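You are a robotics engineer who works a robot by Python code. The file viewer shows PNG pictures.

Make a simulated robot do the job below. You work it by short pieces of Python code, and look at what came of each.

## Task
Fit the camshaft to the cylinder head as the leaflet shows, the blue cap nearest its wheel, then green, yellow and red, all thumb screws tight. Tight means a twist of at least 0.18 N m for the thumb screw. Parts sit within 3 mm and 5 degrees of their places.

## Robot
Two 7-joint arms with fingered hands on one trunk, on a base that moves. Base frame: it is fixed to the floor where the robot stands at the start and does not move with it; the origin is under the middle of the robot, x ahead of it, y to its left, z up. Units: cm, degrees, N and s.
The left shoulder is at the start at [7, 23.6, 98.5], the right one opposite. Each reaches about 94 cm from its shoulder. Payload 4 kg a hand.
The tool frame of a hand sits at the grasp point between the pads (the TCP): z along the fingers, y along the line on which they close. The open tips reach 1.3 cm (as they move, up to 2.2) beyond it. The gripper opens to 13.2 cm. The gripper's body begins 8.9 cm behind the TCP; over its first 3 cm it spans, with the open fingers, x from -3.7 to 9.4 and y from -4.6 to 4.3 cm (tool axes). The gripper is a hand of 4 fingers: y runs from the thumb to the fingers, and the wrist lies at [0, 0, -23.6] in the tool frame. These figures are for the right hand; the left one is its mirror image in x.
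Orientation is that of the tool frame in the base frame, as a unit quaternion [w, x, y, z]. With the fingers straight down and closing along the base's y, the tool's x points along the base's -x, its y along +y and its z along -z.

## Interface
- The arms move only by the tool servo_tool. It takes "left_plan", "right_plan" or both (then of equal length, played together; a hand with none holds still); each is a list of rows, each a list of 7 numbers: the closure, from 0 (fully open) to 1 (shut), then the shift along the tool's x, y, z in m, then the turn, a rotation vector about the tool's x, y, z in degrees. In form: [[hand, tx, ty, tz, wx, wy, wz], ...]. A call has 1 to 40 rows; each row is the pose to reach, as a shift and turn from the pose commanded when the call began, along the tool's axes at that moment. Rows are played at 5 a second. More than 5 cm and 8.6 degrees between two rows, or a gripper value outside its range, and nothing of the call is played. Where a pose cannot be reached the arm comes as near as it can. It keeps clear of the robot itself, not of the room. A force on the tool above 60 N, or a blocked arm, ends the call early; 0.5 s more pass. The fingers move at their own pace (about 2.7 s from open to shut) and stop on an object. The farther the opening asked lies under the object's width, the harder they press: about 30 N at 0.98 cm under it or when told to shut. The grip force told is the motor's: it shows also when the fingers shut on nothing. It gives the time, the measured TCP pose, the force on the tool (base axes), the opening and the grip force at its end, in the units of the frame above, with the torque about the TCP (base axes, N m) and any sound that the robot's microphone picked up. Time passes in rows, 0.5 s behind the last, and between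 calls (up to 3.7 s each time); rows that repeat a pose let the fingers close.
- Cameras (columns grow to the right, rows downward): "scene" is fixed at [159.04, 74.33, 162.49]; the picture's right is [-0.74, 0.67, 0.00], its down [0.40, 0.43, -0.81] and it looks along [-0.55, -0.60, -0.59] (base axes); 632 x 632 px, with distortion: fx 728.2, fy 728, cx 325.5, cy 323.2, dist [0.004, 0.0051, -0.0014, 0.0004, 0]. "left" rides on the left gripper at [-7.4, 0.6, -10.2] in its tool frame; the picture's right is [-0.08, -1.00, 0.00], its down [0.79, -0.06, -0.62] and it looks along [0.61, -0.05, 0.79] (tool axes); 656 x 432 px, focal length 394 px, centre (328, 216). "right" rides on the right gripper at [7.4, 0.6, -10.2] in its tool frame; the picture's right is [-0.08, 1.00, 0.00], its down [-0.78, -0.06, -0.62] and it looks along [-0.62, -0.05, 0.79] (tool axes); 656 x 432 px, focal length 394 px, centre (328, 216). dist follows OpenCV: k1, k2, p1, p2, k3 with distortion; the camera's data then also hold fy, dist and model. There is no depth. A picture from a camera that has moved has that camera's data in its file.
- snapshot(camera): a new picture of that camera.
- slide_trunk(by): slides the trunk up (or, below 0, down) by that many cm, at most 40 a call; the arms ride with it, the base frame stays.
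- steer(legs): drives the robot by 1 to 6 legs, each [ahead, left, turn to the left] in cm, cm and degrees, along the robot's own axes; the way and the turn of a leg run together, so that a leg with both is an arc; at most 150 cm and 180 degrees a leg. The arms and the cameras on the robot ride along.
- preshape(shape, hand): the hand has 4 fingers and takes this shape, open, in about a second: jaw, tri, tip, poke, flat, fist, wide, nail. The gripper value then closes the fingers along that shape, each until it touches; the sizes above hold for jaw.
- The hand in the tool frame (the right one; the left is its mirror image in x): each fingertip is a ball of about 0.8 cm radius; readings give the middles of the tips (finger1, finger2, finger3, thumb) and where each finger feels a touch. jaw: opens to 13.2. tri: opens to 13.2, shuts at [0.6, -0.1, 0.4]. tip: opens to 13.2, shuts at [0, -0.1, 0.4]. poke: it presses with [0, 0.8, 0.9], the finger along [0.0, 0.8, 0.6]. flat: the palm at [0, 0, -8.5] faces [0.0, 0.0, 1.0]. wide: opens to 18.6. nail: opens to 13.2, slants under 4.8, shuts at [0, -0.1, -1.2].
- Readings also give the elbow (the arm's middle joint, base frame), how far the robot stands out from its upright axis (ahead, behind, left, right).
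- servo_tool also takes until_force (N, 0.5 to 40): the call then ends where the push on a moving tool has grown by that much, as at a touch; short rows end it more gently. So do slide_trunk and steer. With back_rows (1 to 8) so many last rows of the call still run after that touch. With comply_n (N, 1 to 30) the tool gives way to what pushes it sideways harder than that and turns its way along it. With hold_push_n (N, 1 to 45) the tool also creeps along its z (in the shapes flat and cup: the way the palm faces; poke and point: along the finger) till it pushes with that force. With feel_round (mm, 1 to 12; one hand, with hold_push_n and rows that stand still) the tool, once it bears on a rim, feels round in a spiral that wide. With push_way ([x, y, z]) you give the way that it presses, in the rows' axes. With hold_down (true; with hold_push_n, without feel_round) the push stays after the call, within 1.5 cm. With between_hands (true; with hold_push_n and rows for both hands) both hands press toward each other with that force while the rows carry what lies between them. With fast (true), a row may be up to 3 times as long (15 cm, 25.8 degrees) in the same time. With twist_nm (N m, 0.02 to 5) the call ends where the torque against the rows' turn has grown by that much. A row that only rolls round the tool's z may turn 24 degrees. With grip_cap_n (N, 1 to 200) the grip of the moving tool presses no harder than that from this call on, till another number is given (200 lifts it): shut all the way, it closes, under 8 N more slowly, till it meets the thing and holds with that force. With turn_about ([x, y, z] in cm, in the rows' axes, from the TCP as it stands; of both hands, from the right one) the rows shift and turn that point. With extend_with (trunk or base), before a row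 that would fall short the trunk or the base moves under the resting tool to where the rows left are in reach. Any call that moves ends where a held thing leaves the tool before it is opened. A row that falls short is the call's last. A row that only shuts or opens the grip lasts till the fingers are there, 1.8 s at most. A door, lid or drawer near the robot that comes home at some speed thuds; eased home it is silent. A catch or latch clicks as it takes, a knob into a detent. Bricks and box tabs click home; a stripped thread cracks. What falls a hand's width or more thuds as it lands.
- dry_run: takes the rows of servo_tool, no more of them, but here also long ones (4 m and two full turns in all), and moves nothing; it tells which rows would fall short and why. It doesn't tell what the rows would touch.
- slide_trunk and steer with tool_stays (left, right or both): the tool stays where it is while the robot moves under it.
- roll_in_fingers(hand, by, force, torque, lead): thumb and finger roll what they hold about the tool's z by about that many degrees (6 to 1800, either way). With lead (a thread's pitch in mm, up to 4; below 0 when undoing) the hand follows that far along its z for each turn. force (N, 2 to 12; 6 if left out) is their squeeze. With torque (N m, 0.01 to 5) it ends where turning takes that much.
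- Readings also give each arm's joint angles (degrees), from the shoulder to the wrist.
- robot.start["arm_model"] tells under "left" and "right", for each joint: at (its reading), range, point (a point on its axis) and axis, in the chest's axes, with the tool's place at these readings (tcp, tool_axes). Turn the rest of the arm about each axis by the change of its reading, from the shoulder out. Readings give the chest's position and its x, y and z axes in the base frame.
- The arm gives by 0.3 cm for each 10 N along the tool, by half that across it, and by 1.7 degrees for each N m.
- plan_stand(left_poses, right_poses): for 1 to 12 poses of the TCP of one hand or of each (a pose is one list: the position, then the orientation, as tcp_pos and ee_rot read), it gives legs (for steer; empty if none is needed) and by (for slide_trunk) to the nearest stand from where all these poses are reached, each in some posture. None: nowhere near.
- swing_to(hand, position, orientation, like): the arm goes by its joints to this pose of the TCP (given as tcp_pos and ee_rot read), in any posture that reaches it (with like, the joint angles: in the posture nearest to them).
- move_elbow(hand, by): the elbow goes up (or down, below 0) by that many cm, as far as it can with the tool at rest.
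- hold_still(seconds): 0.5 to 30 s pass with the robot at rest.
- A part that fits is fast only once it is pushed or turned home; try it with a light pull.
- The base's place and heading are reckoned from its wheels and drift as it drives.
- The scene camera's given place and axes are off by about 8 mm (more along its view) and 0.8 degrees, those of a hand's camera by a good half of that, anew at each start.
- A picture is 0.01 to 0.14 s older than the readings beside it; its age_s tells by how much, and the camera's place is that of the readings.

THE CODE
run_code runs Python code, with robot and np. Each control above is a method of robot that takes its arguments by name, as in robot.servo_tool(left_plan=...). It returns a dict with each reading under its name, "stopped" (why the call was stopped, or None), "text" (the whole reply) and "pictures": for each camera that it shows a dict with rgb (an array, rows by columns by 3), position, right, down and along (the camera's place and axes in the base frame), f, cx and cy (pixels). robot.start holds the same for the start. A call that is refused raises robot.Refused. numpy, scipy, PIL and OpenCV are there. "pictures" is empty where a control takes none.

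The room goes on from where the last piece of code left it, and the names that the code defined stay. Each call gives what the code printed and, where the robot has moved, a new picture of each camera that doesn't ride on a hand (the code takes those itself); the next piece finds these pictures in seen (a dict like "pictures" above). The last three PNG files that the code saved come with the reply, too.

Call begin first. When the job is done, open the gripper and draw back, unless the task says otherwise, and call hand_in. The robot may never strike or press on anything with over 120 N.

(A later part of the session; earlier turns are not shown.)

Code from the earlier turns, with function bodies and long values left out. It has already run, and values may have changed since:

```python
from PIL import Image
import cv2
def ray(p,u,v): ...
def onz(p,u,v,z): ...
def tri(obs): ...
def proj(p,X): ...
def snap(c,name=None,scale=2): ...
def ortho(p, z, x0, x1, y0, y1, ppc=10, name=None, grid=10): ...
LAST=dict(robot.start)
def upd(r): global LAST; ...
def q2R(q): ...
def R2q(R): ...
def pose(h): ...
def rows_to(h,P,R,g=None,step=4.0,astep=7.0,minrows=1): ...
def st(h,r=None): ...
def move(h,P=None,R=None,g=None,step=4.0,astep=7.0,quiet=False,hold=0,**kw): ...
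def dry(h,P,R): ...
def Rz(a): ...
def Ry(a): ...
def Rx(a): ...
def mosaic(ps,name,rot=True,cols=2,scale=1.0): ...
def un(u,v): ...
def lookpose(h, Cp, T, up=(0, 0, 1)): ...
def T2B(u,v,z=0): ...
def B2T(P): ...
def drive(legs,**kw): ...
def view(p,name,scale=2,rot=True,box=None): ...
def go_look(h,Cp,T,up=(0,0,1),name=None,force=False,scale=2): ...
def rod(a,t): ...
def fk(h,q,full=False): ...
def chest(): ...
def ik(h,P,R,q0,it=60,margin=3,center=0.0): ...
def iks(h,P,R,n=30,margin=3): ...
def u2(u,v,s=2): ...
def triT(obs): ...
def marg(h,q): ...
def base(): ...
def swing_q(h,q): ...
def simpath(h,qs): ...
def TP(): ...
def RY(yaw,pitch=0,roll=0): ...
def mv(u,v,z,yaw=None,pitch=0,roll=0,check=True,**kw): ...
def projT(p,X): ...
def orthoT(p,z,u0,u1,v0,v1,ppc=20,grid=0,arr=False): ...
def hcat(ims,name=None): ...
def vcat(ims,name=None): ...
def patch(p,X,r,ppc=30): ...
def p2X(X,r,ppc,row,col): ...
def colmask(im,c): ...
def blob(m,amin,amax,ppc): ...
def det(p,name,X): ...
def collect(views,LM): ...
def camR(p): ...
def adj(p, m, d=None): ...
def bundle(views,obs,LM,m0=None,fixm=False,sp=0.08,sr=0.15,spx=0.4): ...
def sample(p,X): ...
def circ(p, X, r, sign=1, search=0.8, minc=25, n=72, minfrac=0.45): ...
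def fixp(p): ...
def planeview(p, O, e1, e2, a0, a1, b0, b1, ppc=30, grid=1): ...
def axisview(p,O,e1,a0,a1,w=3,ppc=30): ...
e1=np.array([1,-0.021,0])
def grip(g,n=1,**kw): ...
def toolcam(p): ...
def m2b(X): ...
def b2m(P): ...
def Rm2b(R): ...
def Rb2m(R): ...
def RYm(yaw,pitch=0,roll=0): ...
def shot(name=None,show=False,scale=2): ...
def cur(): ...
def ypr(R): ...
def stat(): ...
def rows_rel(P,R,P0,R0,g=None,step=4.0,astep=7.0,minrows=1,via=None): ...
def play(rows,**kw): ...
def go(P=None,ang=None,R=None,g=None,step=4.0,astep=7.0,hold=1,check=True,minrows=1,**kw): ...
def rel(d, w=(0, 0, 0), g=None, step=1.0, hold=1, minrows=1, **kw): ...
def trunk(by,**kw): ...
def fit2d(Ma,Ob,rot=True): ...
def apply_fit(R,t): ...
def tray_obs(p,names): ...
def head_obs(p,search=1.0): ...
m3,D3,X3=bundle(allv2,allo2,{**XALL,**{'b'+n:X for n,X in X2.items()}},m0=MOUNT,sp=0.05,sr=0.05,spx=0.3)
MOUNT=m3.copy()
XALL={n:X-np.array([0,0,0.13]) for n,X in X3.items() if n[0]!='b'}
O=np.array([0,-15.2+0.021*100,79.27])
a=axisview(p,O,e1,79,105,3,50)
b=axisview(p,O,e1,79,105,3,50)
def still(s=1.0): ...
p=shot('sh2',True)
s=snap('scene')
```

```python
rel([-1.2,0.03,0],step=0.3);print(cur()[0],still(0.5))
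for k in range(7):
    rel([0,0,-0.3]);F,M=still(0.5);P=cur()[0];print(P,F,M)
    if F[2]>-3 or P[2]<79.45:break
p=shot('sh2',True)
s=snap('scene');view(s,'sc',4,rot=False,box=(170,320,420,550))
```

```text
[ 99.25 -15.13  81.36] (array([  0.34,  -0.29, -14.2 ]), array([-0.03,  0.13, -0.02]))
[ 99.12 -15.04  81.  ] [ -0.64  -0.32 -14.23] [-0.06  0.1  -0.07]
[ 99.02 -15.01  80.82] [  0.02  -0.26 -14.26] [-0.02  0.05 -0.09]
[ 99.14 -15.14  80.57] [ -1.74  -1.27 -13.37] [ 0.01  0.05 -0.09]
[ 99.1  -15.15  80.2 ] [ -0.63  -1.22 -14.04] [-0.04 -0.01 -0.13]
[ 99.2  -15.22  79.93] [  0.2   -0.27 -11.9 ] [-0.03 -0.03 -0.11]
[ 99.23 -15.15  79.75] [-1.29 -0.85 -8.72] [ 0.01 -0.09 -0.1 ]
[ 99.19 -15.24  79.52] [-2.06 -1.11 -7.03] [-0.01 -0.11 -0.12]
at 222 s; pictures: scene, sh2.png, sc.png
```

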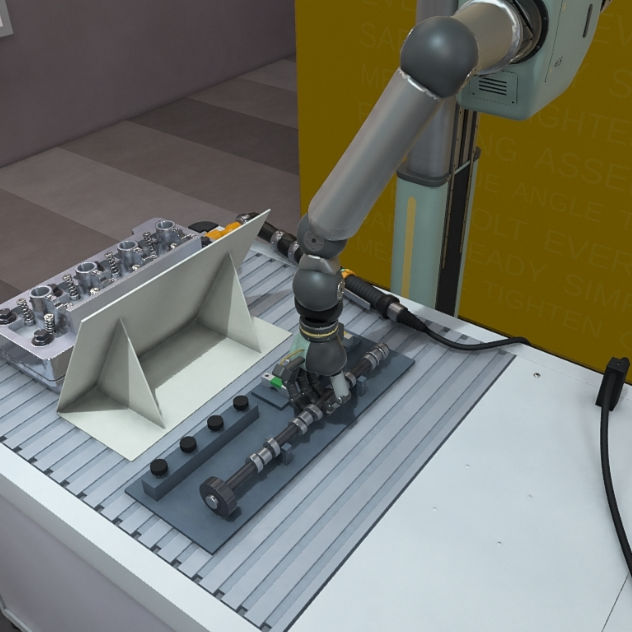

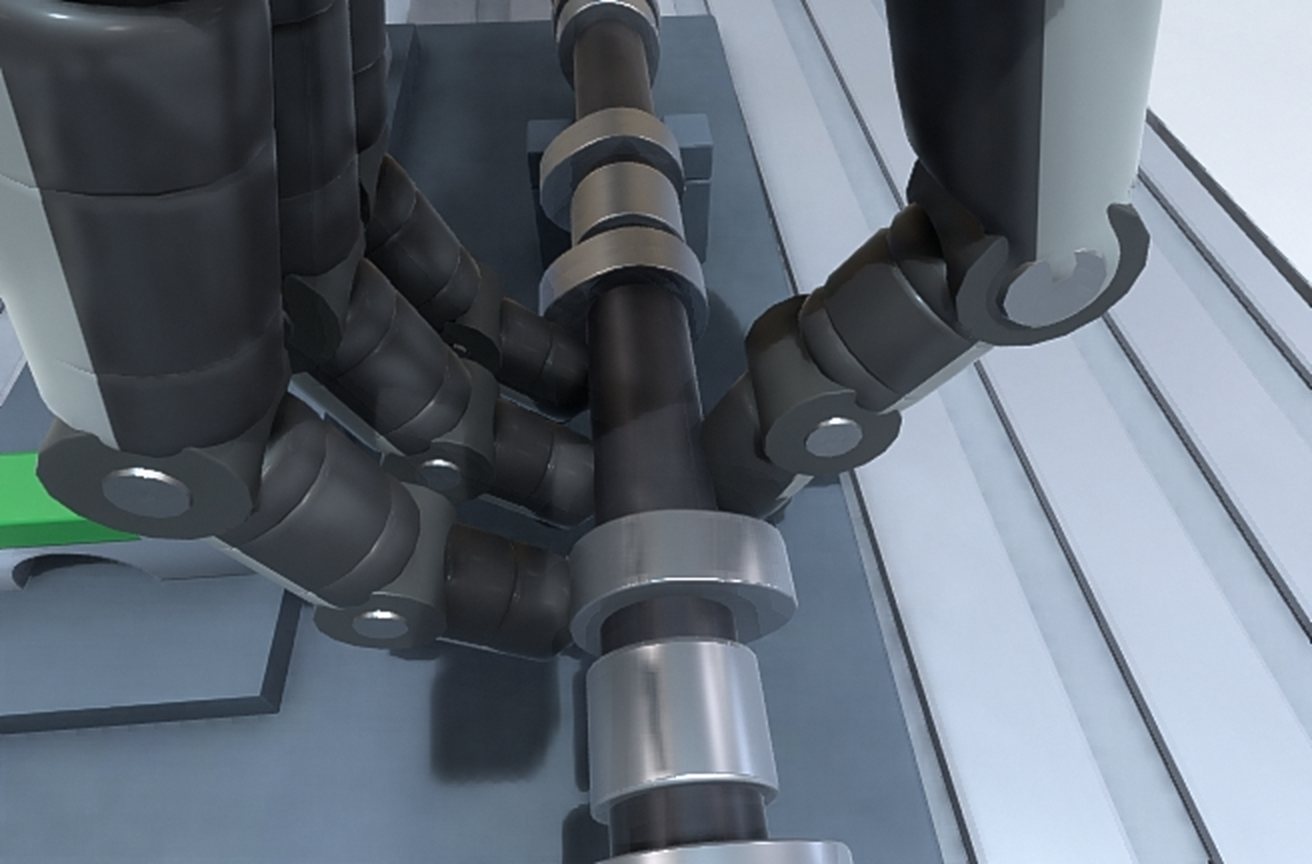

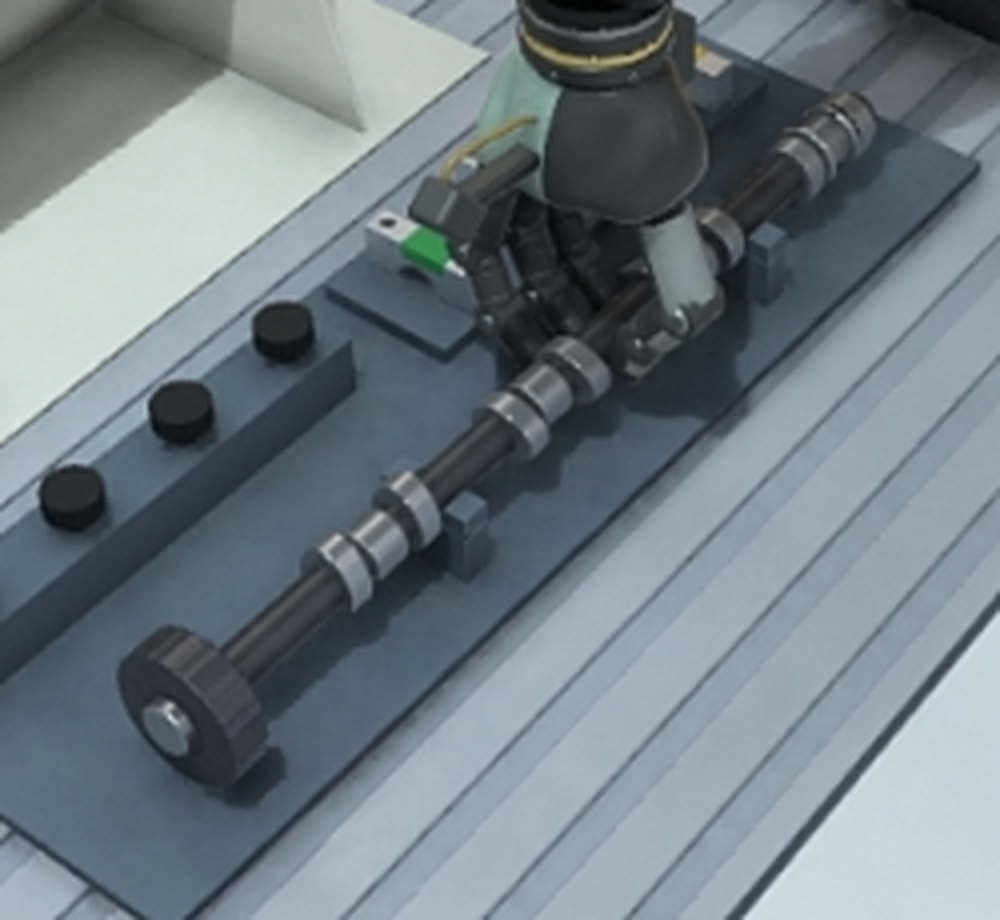

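```python
for k in range(4):
    rel([0,0,-0.15]);F,M=still(0.5);P=cur()[0];print(P,F,M)
    if F[2]>-1:break
grip(0.86,3);print(still(0.5));grip(0.62,2);stat()
go([100.5,-15.2,84],178.8,step=1.5)
p=shot('sh3',True);a=axisview(p,O,e1,79,105,3,50)
s=snap('scene');view(s,'sc',4,rot=False,box=(170,320,420,550));a.save('o.png')
```

```text
[ 99.19 -15.23  79.5 ] [-1.52 -0.88 -3.58] [ 0.   -0.14 -0.13]
[ 99.18 -15.22  79.46] [-0.93 -0.55 -0.48] [ 0.05 -0.17 -0.07]
(array([-0.66, -0.91, -0.32]), array([-0.  , -0.01, -0.05]))
P [ 99.02 -15.11  79.6 ] ypr [178.81   0.47   0.04] F [ 0.67 -0.23 -0.2 ] M [-0.02  0.01  0.  ] w 5.05 gf 0.0 q [-47 112 -68  92  27  12 -73] None
n [0.02 1.   0.03]
at 230 s; pictures: scene, sh3.png, sc.png, o.png
```

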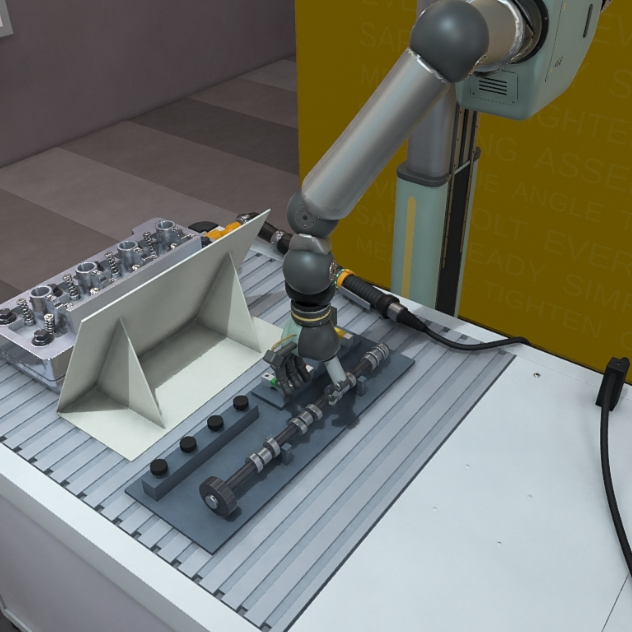

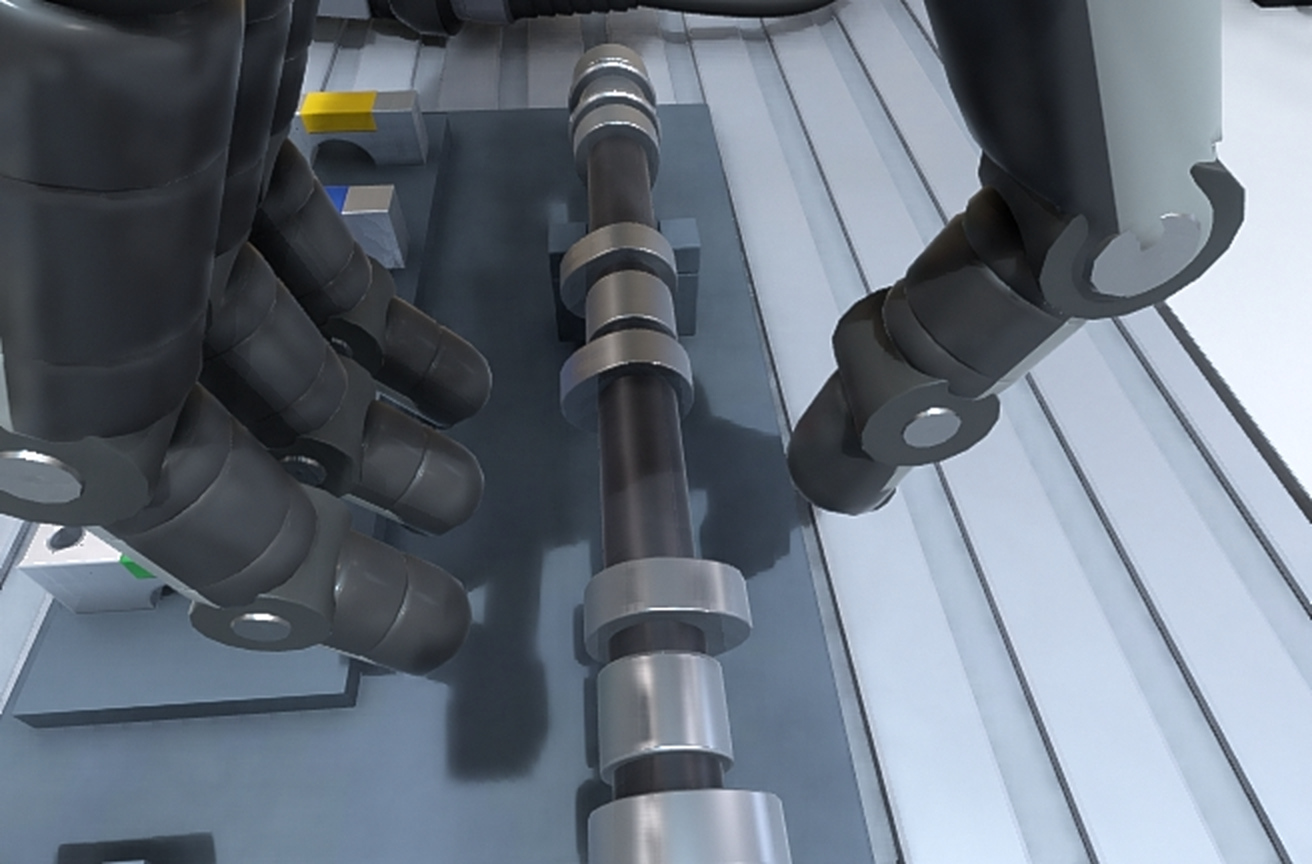

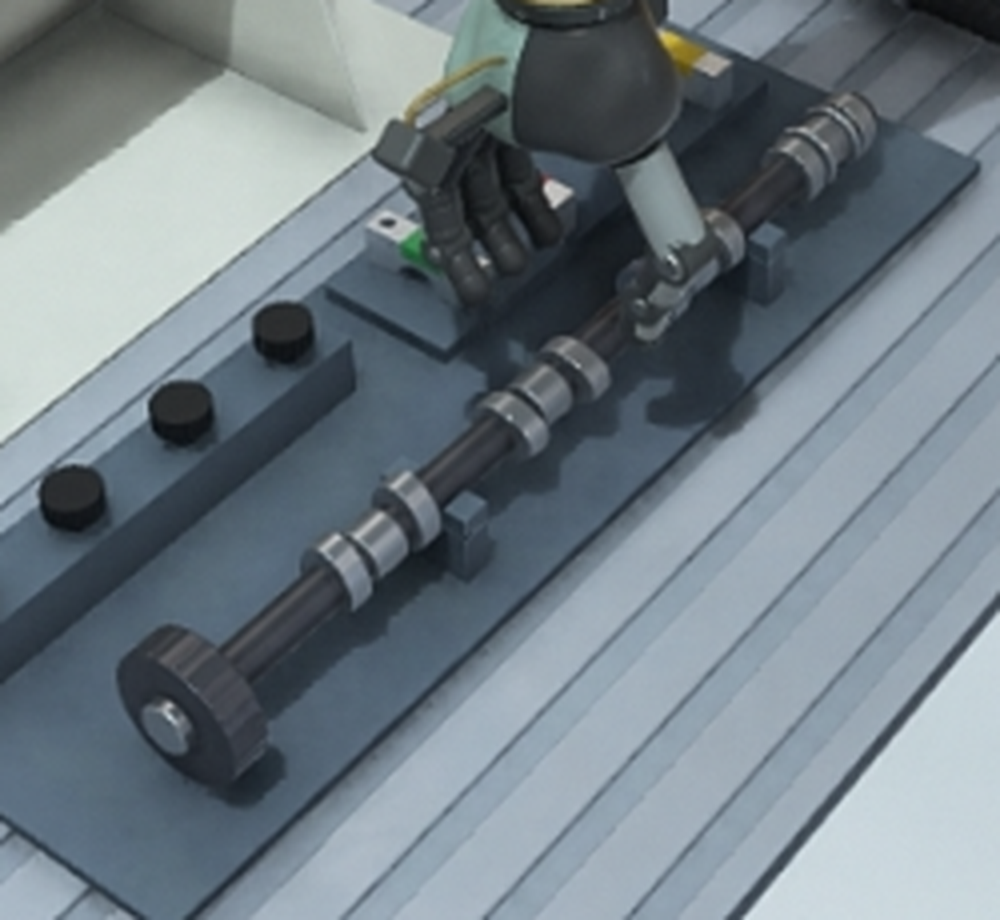

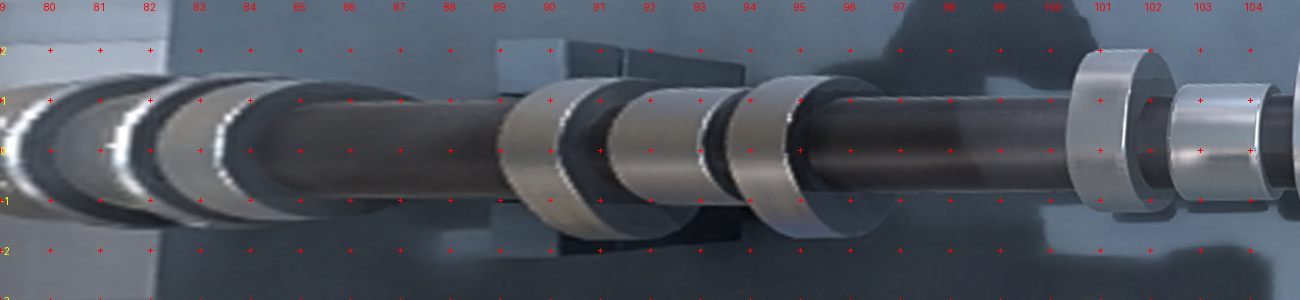

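```python
e1=np.array([1,-0.012,0]);O=np.array([0,-15.07+0.012*100,79.27])
go([105.8,-15.1,85],179.3,g=0.56);p=shot('sh4',True);a=axisview(p,O,e1,86,112,3,50)
go([111,-15.1,86],(179.3,10));p=shot();b=axisview(p,O,e1,92,118,3,50)
vcat([a,b],'o');stat()
```

```text
n [0.01 1.   0.03]
n [0.01 1.   0.02]
P [111.07 -15.09  85.96] ypr [179.05  10.11   0.14] F [-0.88 -0.34 -0.3 ] M [ 0.01 -0.01  0.  ] w 5.72 gf 0.1 q [-43 112 -77  78  30  17 -67] None
at 231 s; pictures: scene, sh4.png, o.png
```

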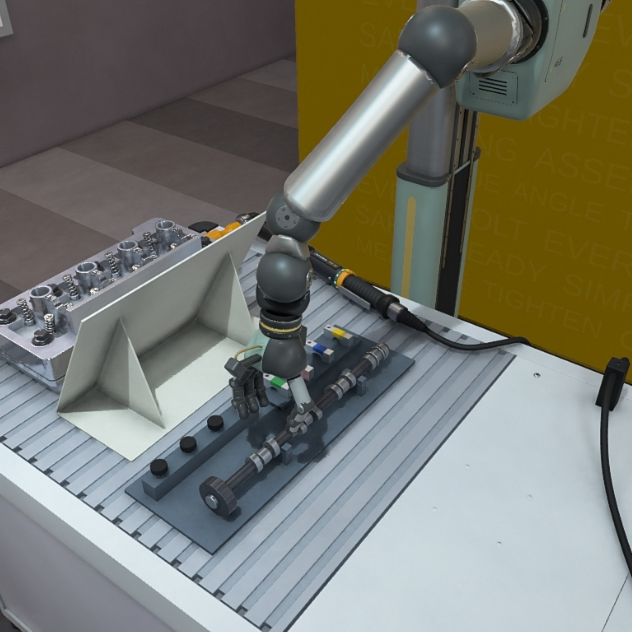

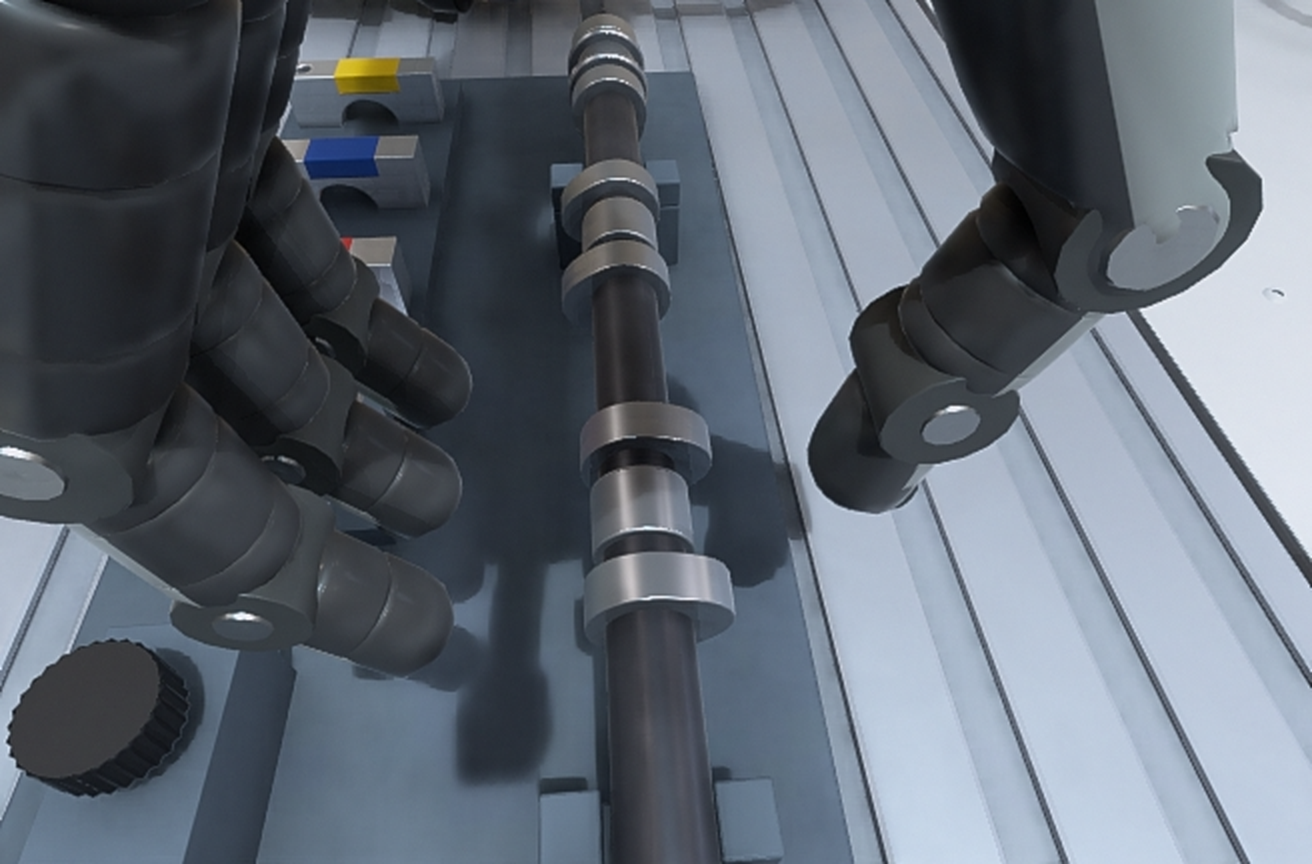

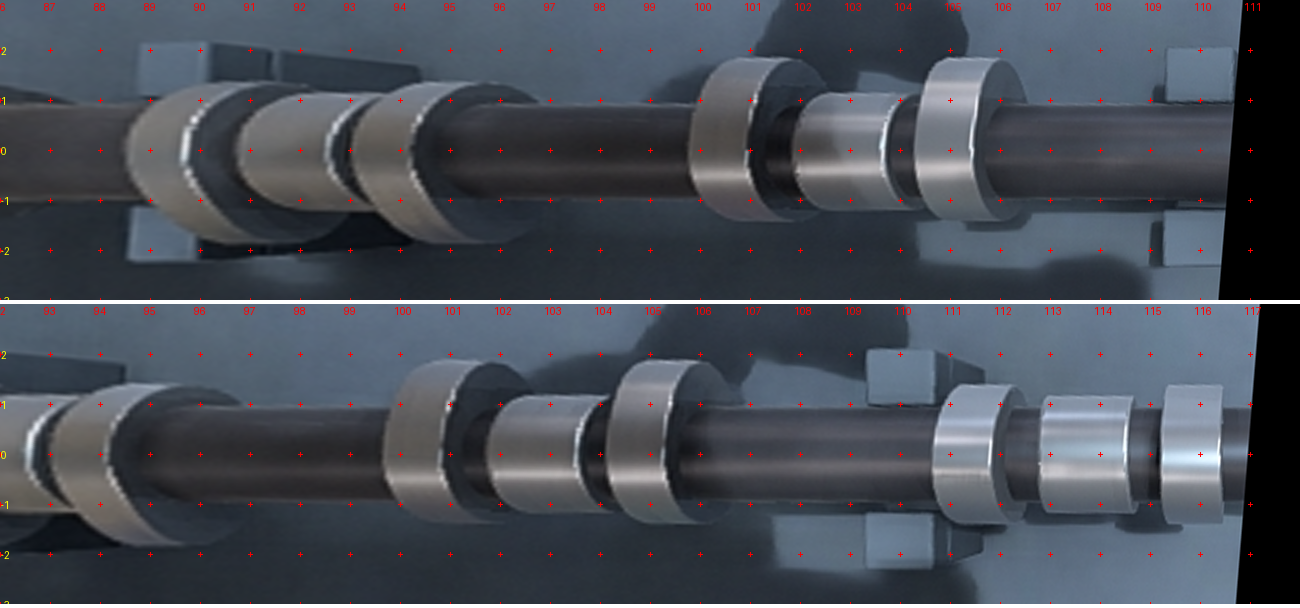

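```python
go([105.55,-14.9,83],179.3);go([105.55,-14.9,79.5],179.3,step=1,until_force=5);go([105.55,-14.9,79.5],179.3);stat()
F0=still()
grip(0.7,1);grip(1.0,3);stat();print(LAST['right_fingertips'],LAST['right_touch'])
print(F0,still())
for k in range(4):
    rel([0,0,0.3]);print(cur()[0],ypr(cur()[1]),still(),LAST['right_fingertips'])
p=shot('sh2',True)
s=snap('scene');view(s,'sc',4,rot=False,box=(170,320,420,550))
```

```text
P [105.51 -14.86  79.58] ypr [179.2   -0.1   -0.03] F [-0.84 -0.65 -0.1 ] M [-0.03  0.02 -0.03] w 5.72 gf 0.1 q [-45 105 -68  76  26  24 -71] None
P [105.54 -14.84  79.53] ypr [179.34  -0.3    0.1 ] F [ 0.51 -1.53 -2.7 ] M [-0.02  0.01 -0.03] w 2.49 gf 29.9 q [-45 105 -68  75  26  24 -71] None
[[2.27, 1.61, 0.48], [0.02, 2.0, 0.56], [-2.23, 1.8, 0.46], [-0.01, -2.29, 0.32]] [[2.28, 1.1, 0.38], [0.04, 1.49, 0.38], [-2.29, 1.29, 0.4], [-0.04, -1.66, 0.32]]
(array([-0.06,  0.11, -0.23]), array([ 0.02, -0.  ,  0.  ])) (array([-0.21, -0.85, -2.48]), array([-0.03,  0.04,  0.  ]))
[105.55 -14.84  79.59] [179.3   -0.33   0.13] (array([-0.78, -1.62, -8.87]), array([0.03, 0.04, 0.02])) [[2.27, 1.61, 0.48], [-0.06, 2.0, 0.57], [-2.28, 1.81, 0.47], [-0.01, -2.29, 0.32]]
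[105.71 -14.86  79.67] [179.34  -0.18  -0.19] (array([  0.02,  -0.57, -14.2 ]), array([ 0.02, -0.04, -0.01])) [[2.27, 1.61, 0.48], [-0.06, 2.0, 0.57], [-2.28, 1.81, 0.47], [-0.01, -2.29, 0.32]]
[105.66 -14.81  79.98] [179.21  -0.14  -0.02] (array([ -0.06,  -0.42, -16.34]), array([ 0.  , -0.04,  0.02])) [[2.27, 1.61, 0.48], [-0.06, 2.0, 0.57], [-2.28, 1.81, 0.47], [-0.01, -2.29, 0.32]]
[105.52 -14.94  80.28] [179.26  -0.16  -0.02] (array([ -0.3 ,   0.23, -16.78]), array([ 0.03, -0.03,  0.  ])) [[2.27, 1.61, 0.48], [-0.06, 2.0, 0.57], [-2.28, 1.81, 0.47], [-0.01, -2.29, 0.32]]
at 246 s; pictures: scene, sh2.png, sc.png
```

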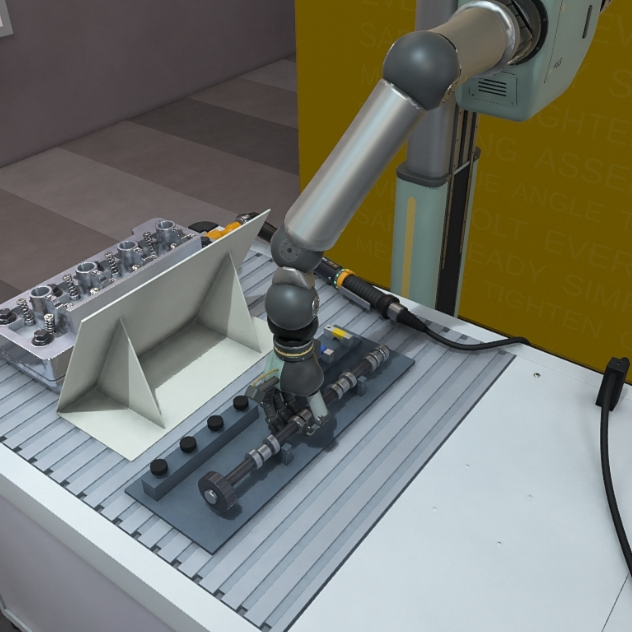

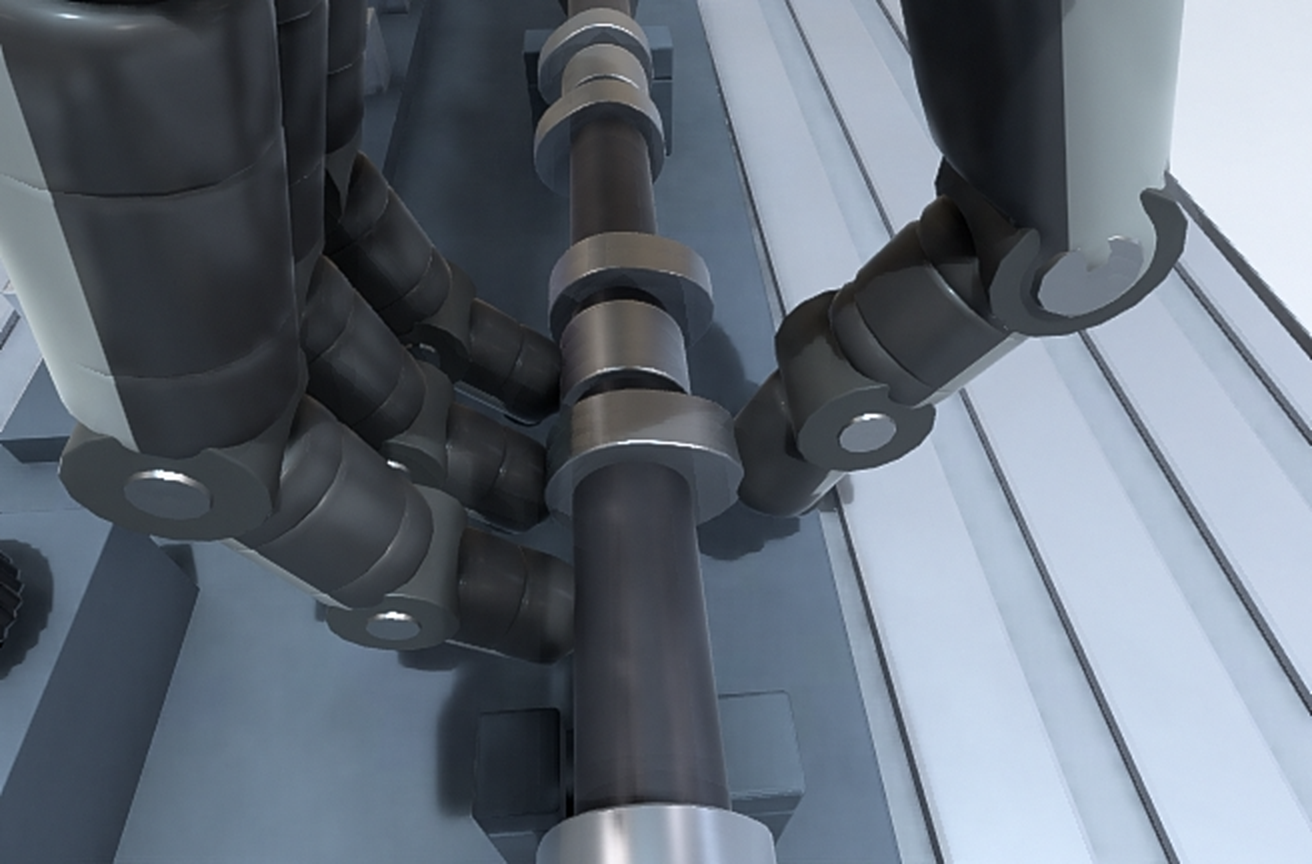

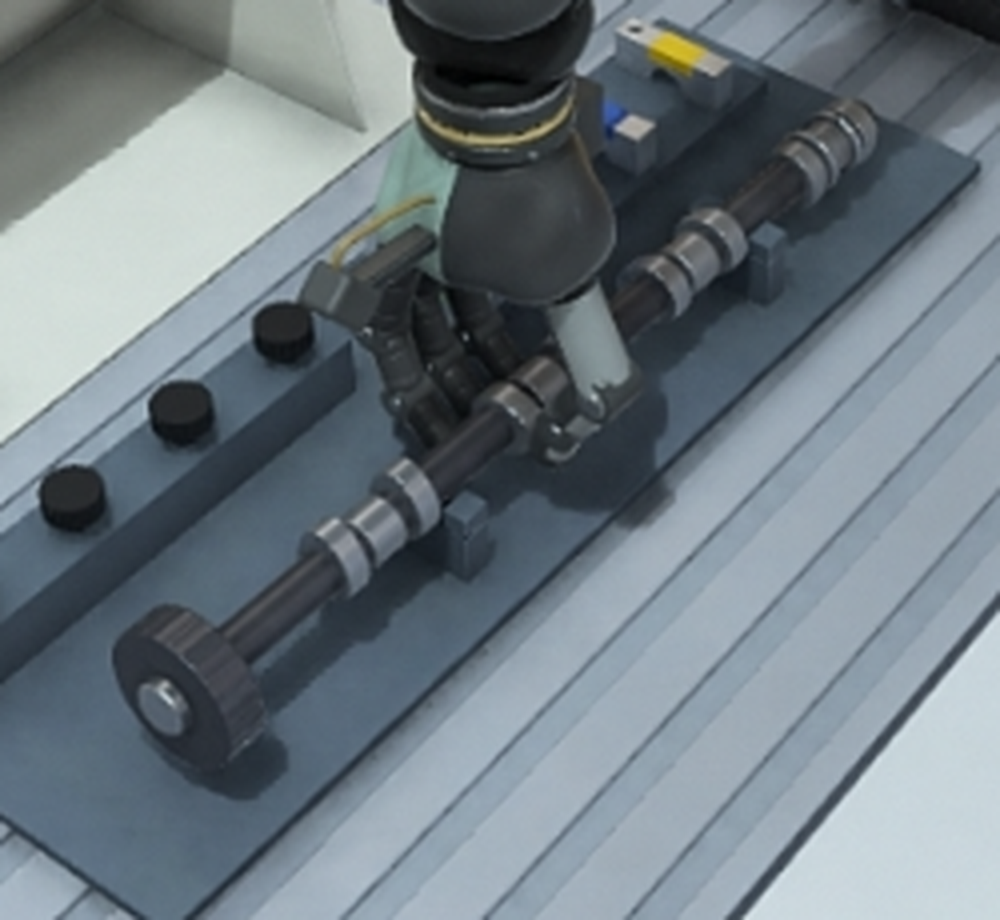

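```python
for k in range(8):
    rel([0,0,-0.2]);F,M=still(0.5);P=cur()[0];print(P,F,M)
    if F[2]>-1.5:break
grip(0.8,3);grip(0.6,2)
go([104.0,-15.25,79.5],179.3,step=0.7,until_force=5);go([104.0,-15.25,79.5],179.3);stat()
p=shot('sh2',True);axisview(p,O,e1,86,112,3,50).save('o.png')
```

```text
[105.54 -14.78  80.16] [  0.57   0.46 -16.17] [-0.   -0.01 -0.01]
[105.55 -14.94  79.87] [  0.05  -0.81 -16.25] [-0.   -0.02  0.02]
[105.69 -14.86  79.82] [  0.33  -1.26 -16.03] [ 0.01 -0.   -0.01]
[105.68 -14.85  79.79] [  0.35  -2.76 -12.23] [ 0.01  0.04 -0.02]
[105.66 -14.9   79.73] [-0.53 -3.2  -7.12] [ 0.04  0.02 -0.03]
[105.65 -14.91  79.7 ] [-0.01 -2.98 -1.9 ] [-0.01  0.02 -0.01]
[105.47 -15.02  79.56] [ 0.17 -2.67  0.97] [-0.01  0.   -0.02]
P [104.03 -15.27  79.49] ypr [179.28  -0.16   0.05] F [ 0.63  0.59 -0.7 ] M [-0.02  0.02 -0.01] w 5.28 gf 0.1 q [-46 107 -68  79  27  21 -71] None
n [0.01 1.   0.05]
at 257 s; pictures: scene, sh2.png, o.png
```

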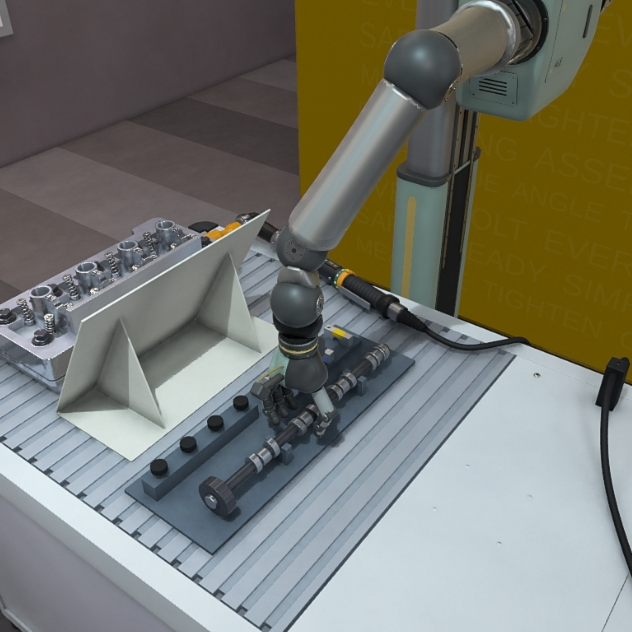

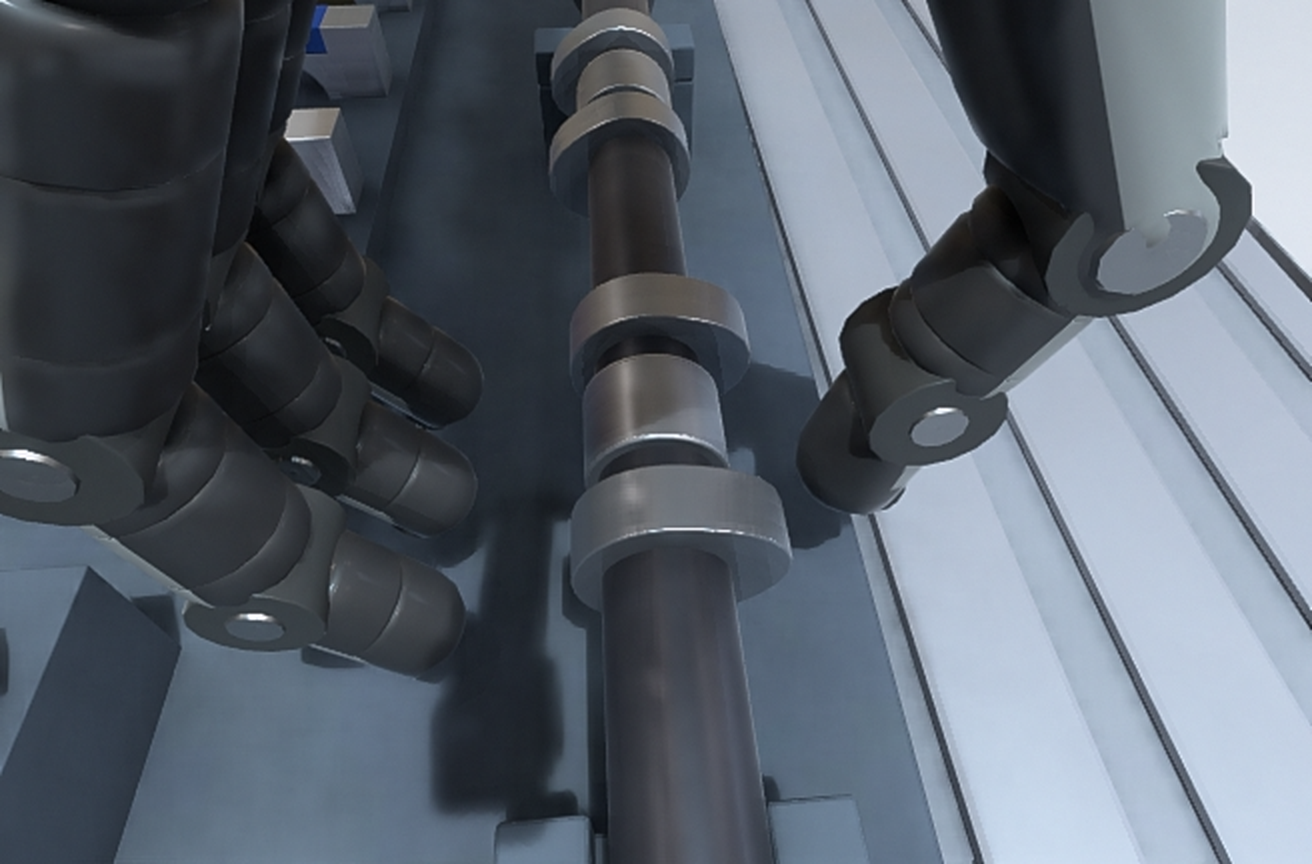

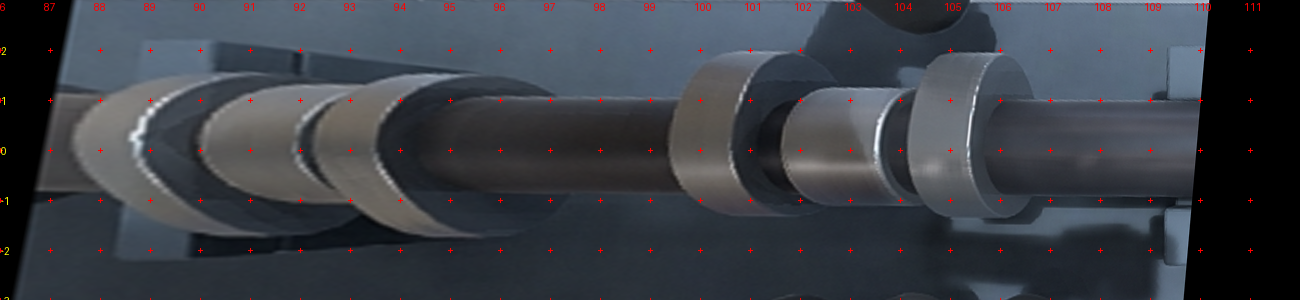

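```python
rel([0,0.1,0])
grip(0.7,1);grip(1.0,3);stat();print(LAST['right_fingertips'],LAST['right_touch'])
print(still())
for k in range(5):
    rel([0,0,0.3]);print(cur()[0],ypr(cur()[1]),still(),LAST['right_fingertips'])
p=shot('sh2',True)
s=snap('scene');view(s,'sc',4,rot=False,box=(170,320,420,550))
```

```text
P [103.92 -14.92  79.35] ypr [179.4   -0.22   0.06] F [-0.83  2.51 -2.4 ] M [ 0.04 -0.01  0.08] w 1.95 gf 30.3 q [-46 107 -68  79  27  21 -71] None
[[2.37, 1.41, 0.42], [0.06, 1.5, 0.53], [-2.41, 1.83, 0.5], [-0.01, -1.77, 0.28]] [[2.26, 0.87, 0.2], [-0.01, 0.99, 0.25], [-2.28, 1.2, 0.29], [-0.03, -1.21, 0.09]]
(array([ 0.17,  2.72, -0.85]), array([ 0.04, -0.01,  0.07]))
[103.94 -15.31  79.42] [179.31   0.17   0.24] (array([-1.11,  0.42, -9.44]), array([-0.  , -0.01,  0.03])) [[2.39, 1.36, 0.52], [0.03, 1.59, 0.54], [-2.41, 1.83, 0.5], [-0.01, -1.77, 0.28]]
[104.14 -15.28  79.52] [179.3    0.18   0.18] (array([ -0.03,  -0.05, -13.04]), array([-0.01,  0.06,  0.05])) [[2.39, 1.36, 0.52], [0.03, 1.59, 0.54], [-2.26, 1.7, 0.47], [0.05, -1.96, 0.33]]
[104.09 -15.21  79.96] [179.31   0.24   0.2 ] (array([  0.09,  -0.15, -17.23]), array([0.01, 0.06, 0.02])) [[2.39, 1.47, 0.45], [0.01, 1.59, 0.63], [-2.29, 1.76, 0.48], [-0.02, -1.81, 0.25]]
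[104.02 -15.42  80.3 ] [179.28   0.21   0.14] (array([ -0.  ,  -0.16, -17.58]), array([0.01, 0.07, 0.02])) [[2.39, 1.47, 0.45], [0.01, 1.59, 0.63], [-2.29, 1.76, 0.48], [-0.02, -1.81, 0.25]]
[103.93 -15.14  81.  ] [179.22   0.12   0.1 ] (array([ -0.22,  -0.09, -17.64]), array([0.01, 0.06, 0.  ])) [[2.39, 1.47, 0.45], [0.01, 1.59, 0.63], [-2.29, 1.76, 0.48], [-0.02, -1.81, 0.25]]
at 271 s; pictures: scene, sh2.png, sc.png
```

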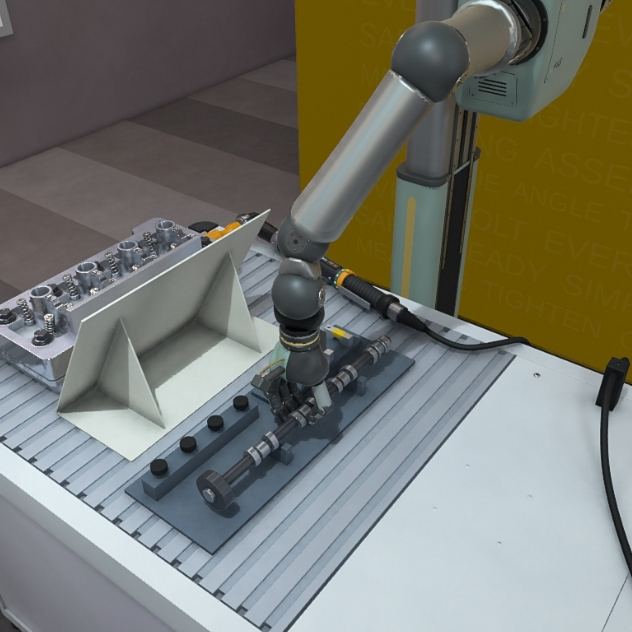

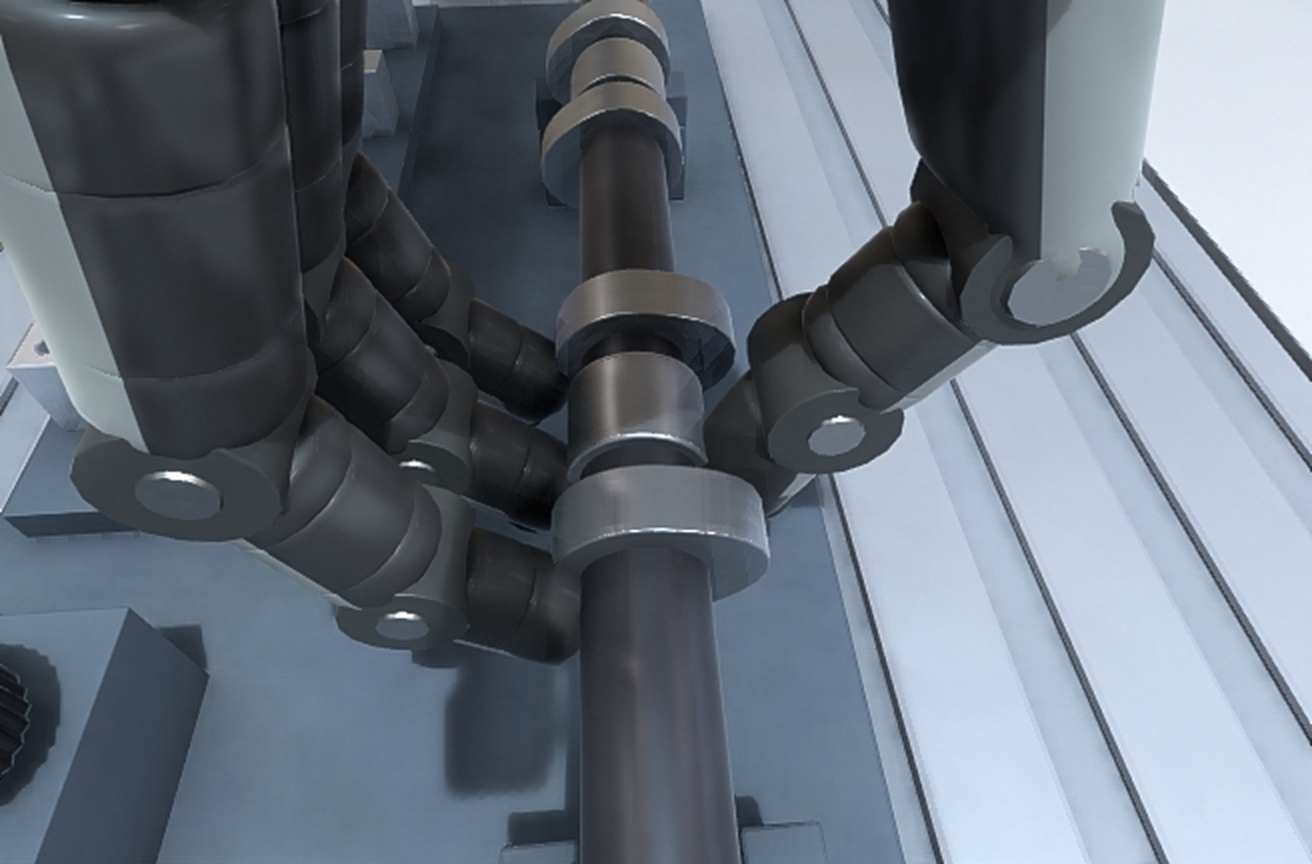

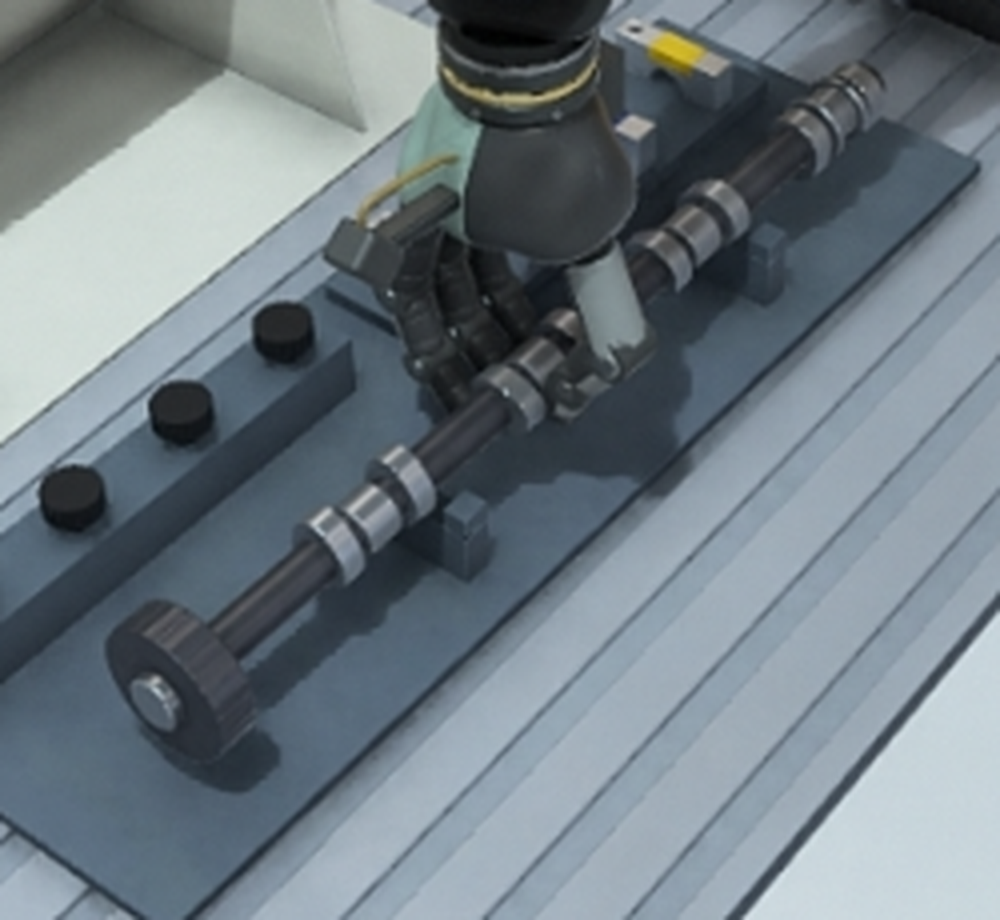

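```python
pA=shot();sA=snap('scene')
print(still(20))
pB=shot();sB=snap('scene')
def crop(p,box,scale,rot=False):
    im=Image.fromarray(p['rgb'])
    if rot:im=im.rotate(180)
    im=im.crop(box);return im.resize((int(im.width*scale),int(im.height*scale)),Image.LANCZOS)
hcat([crop(pA,(250,0,420,432),2,True),crop(pB,(250,0,420,432),2,True),crop(sA,(190,460,260,530),6),crop(sB,(190,460,260,530),6)],'o')
def shiftof(a,b,box,rot=True):
    f=lambda p:np.array(crop(p,box,1,rot).convert('L'),np.float32)
    w=cv2.createHanningWindow(f(a).shape[::-1],cv2.CV_32F)
    return np.round(cv2.phaseCorrelate(f(a),f(b),w)[0],2)
print(shiftof(pA,pB,(275,0,345,70)),shiftof(pA,pB,(280,220,385,300)),shiftof(sA,sB,(195,465,235,510),False))
```

```text
(array([  0.04,   0.01, -17.54]), array([0.02, 0.08, 0.  ]))
[ 0.05 -0.03] [0.05 0.01] [-0.15  0.61]
at 291 s; pictures: scene, o.png
```

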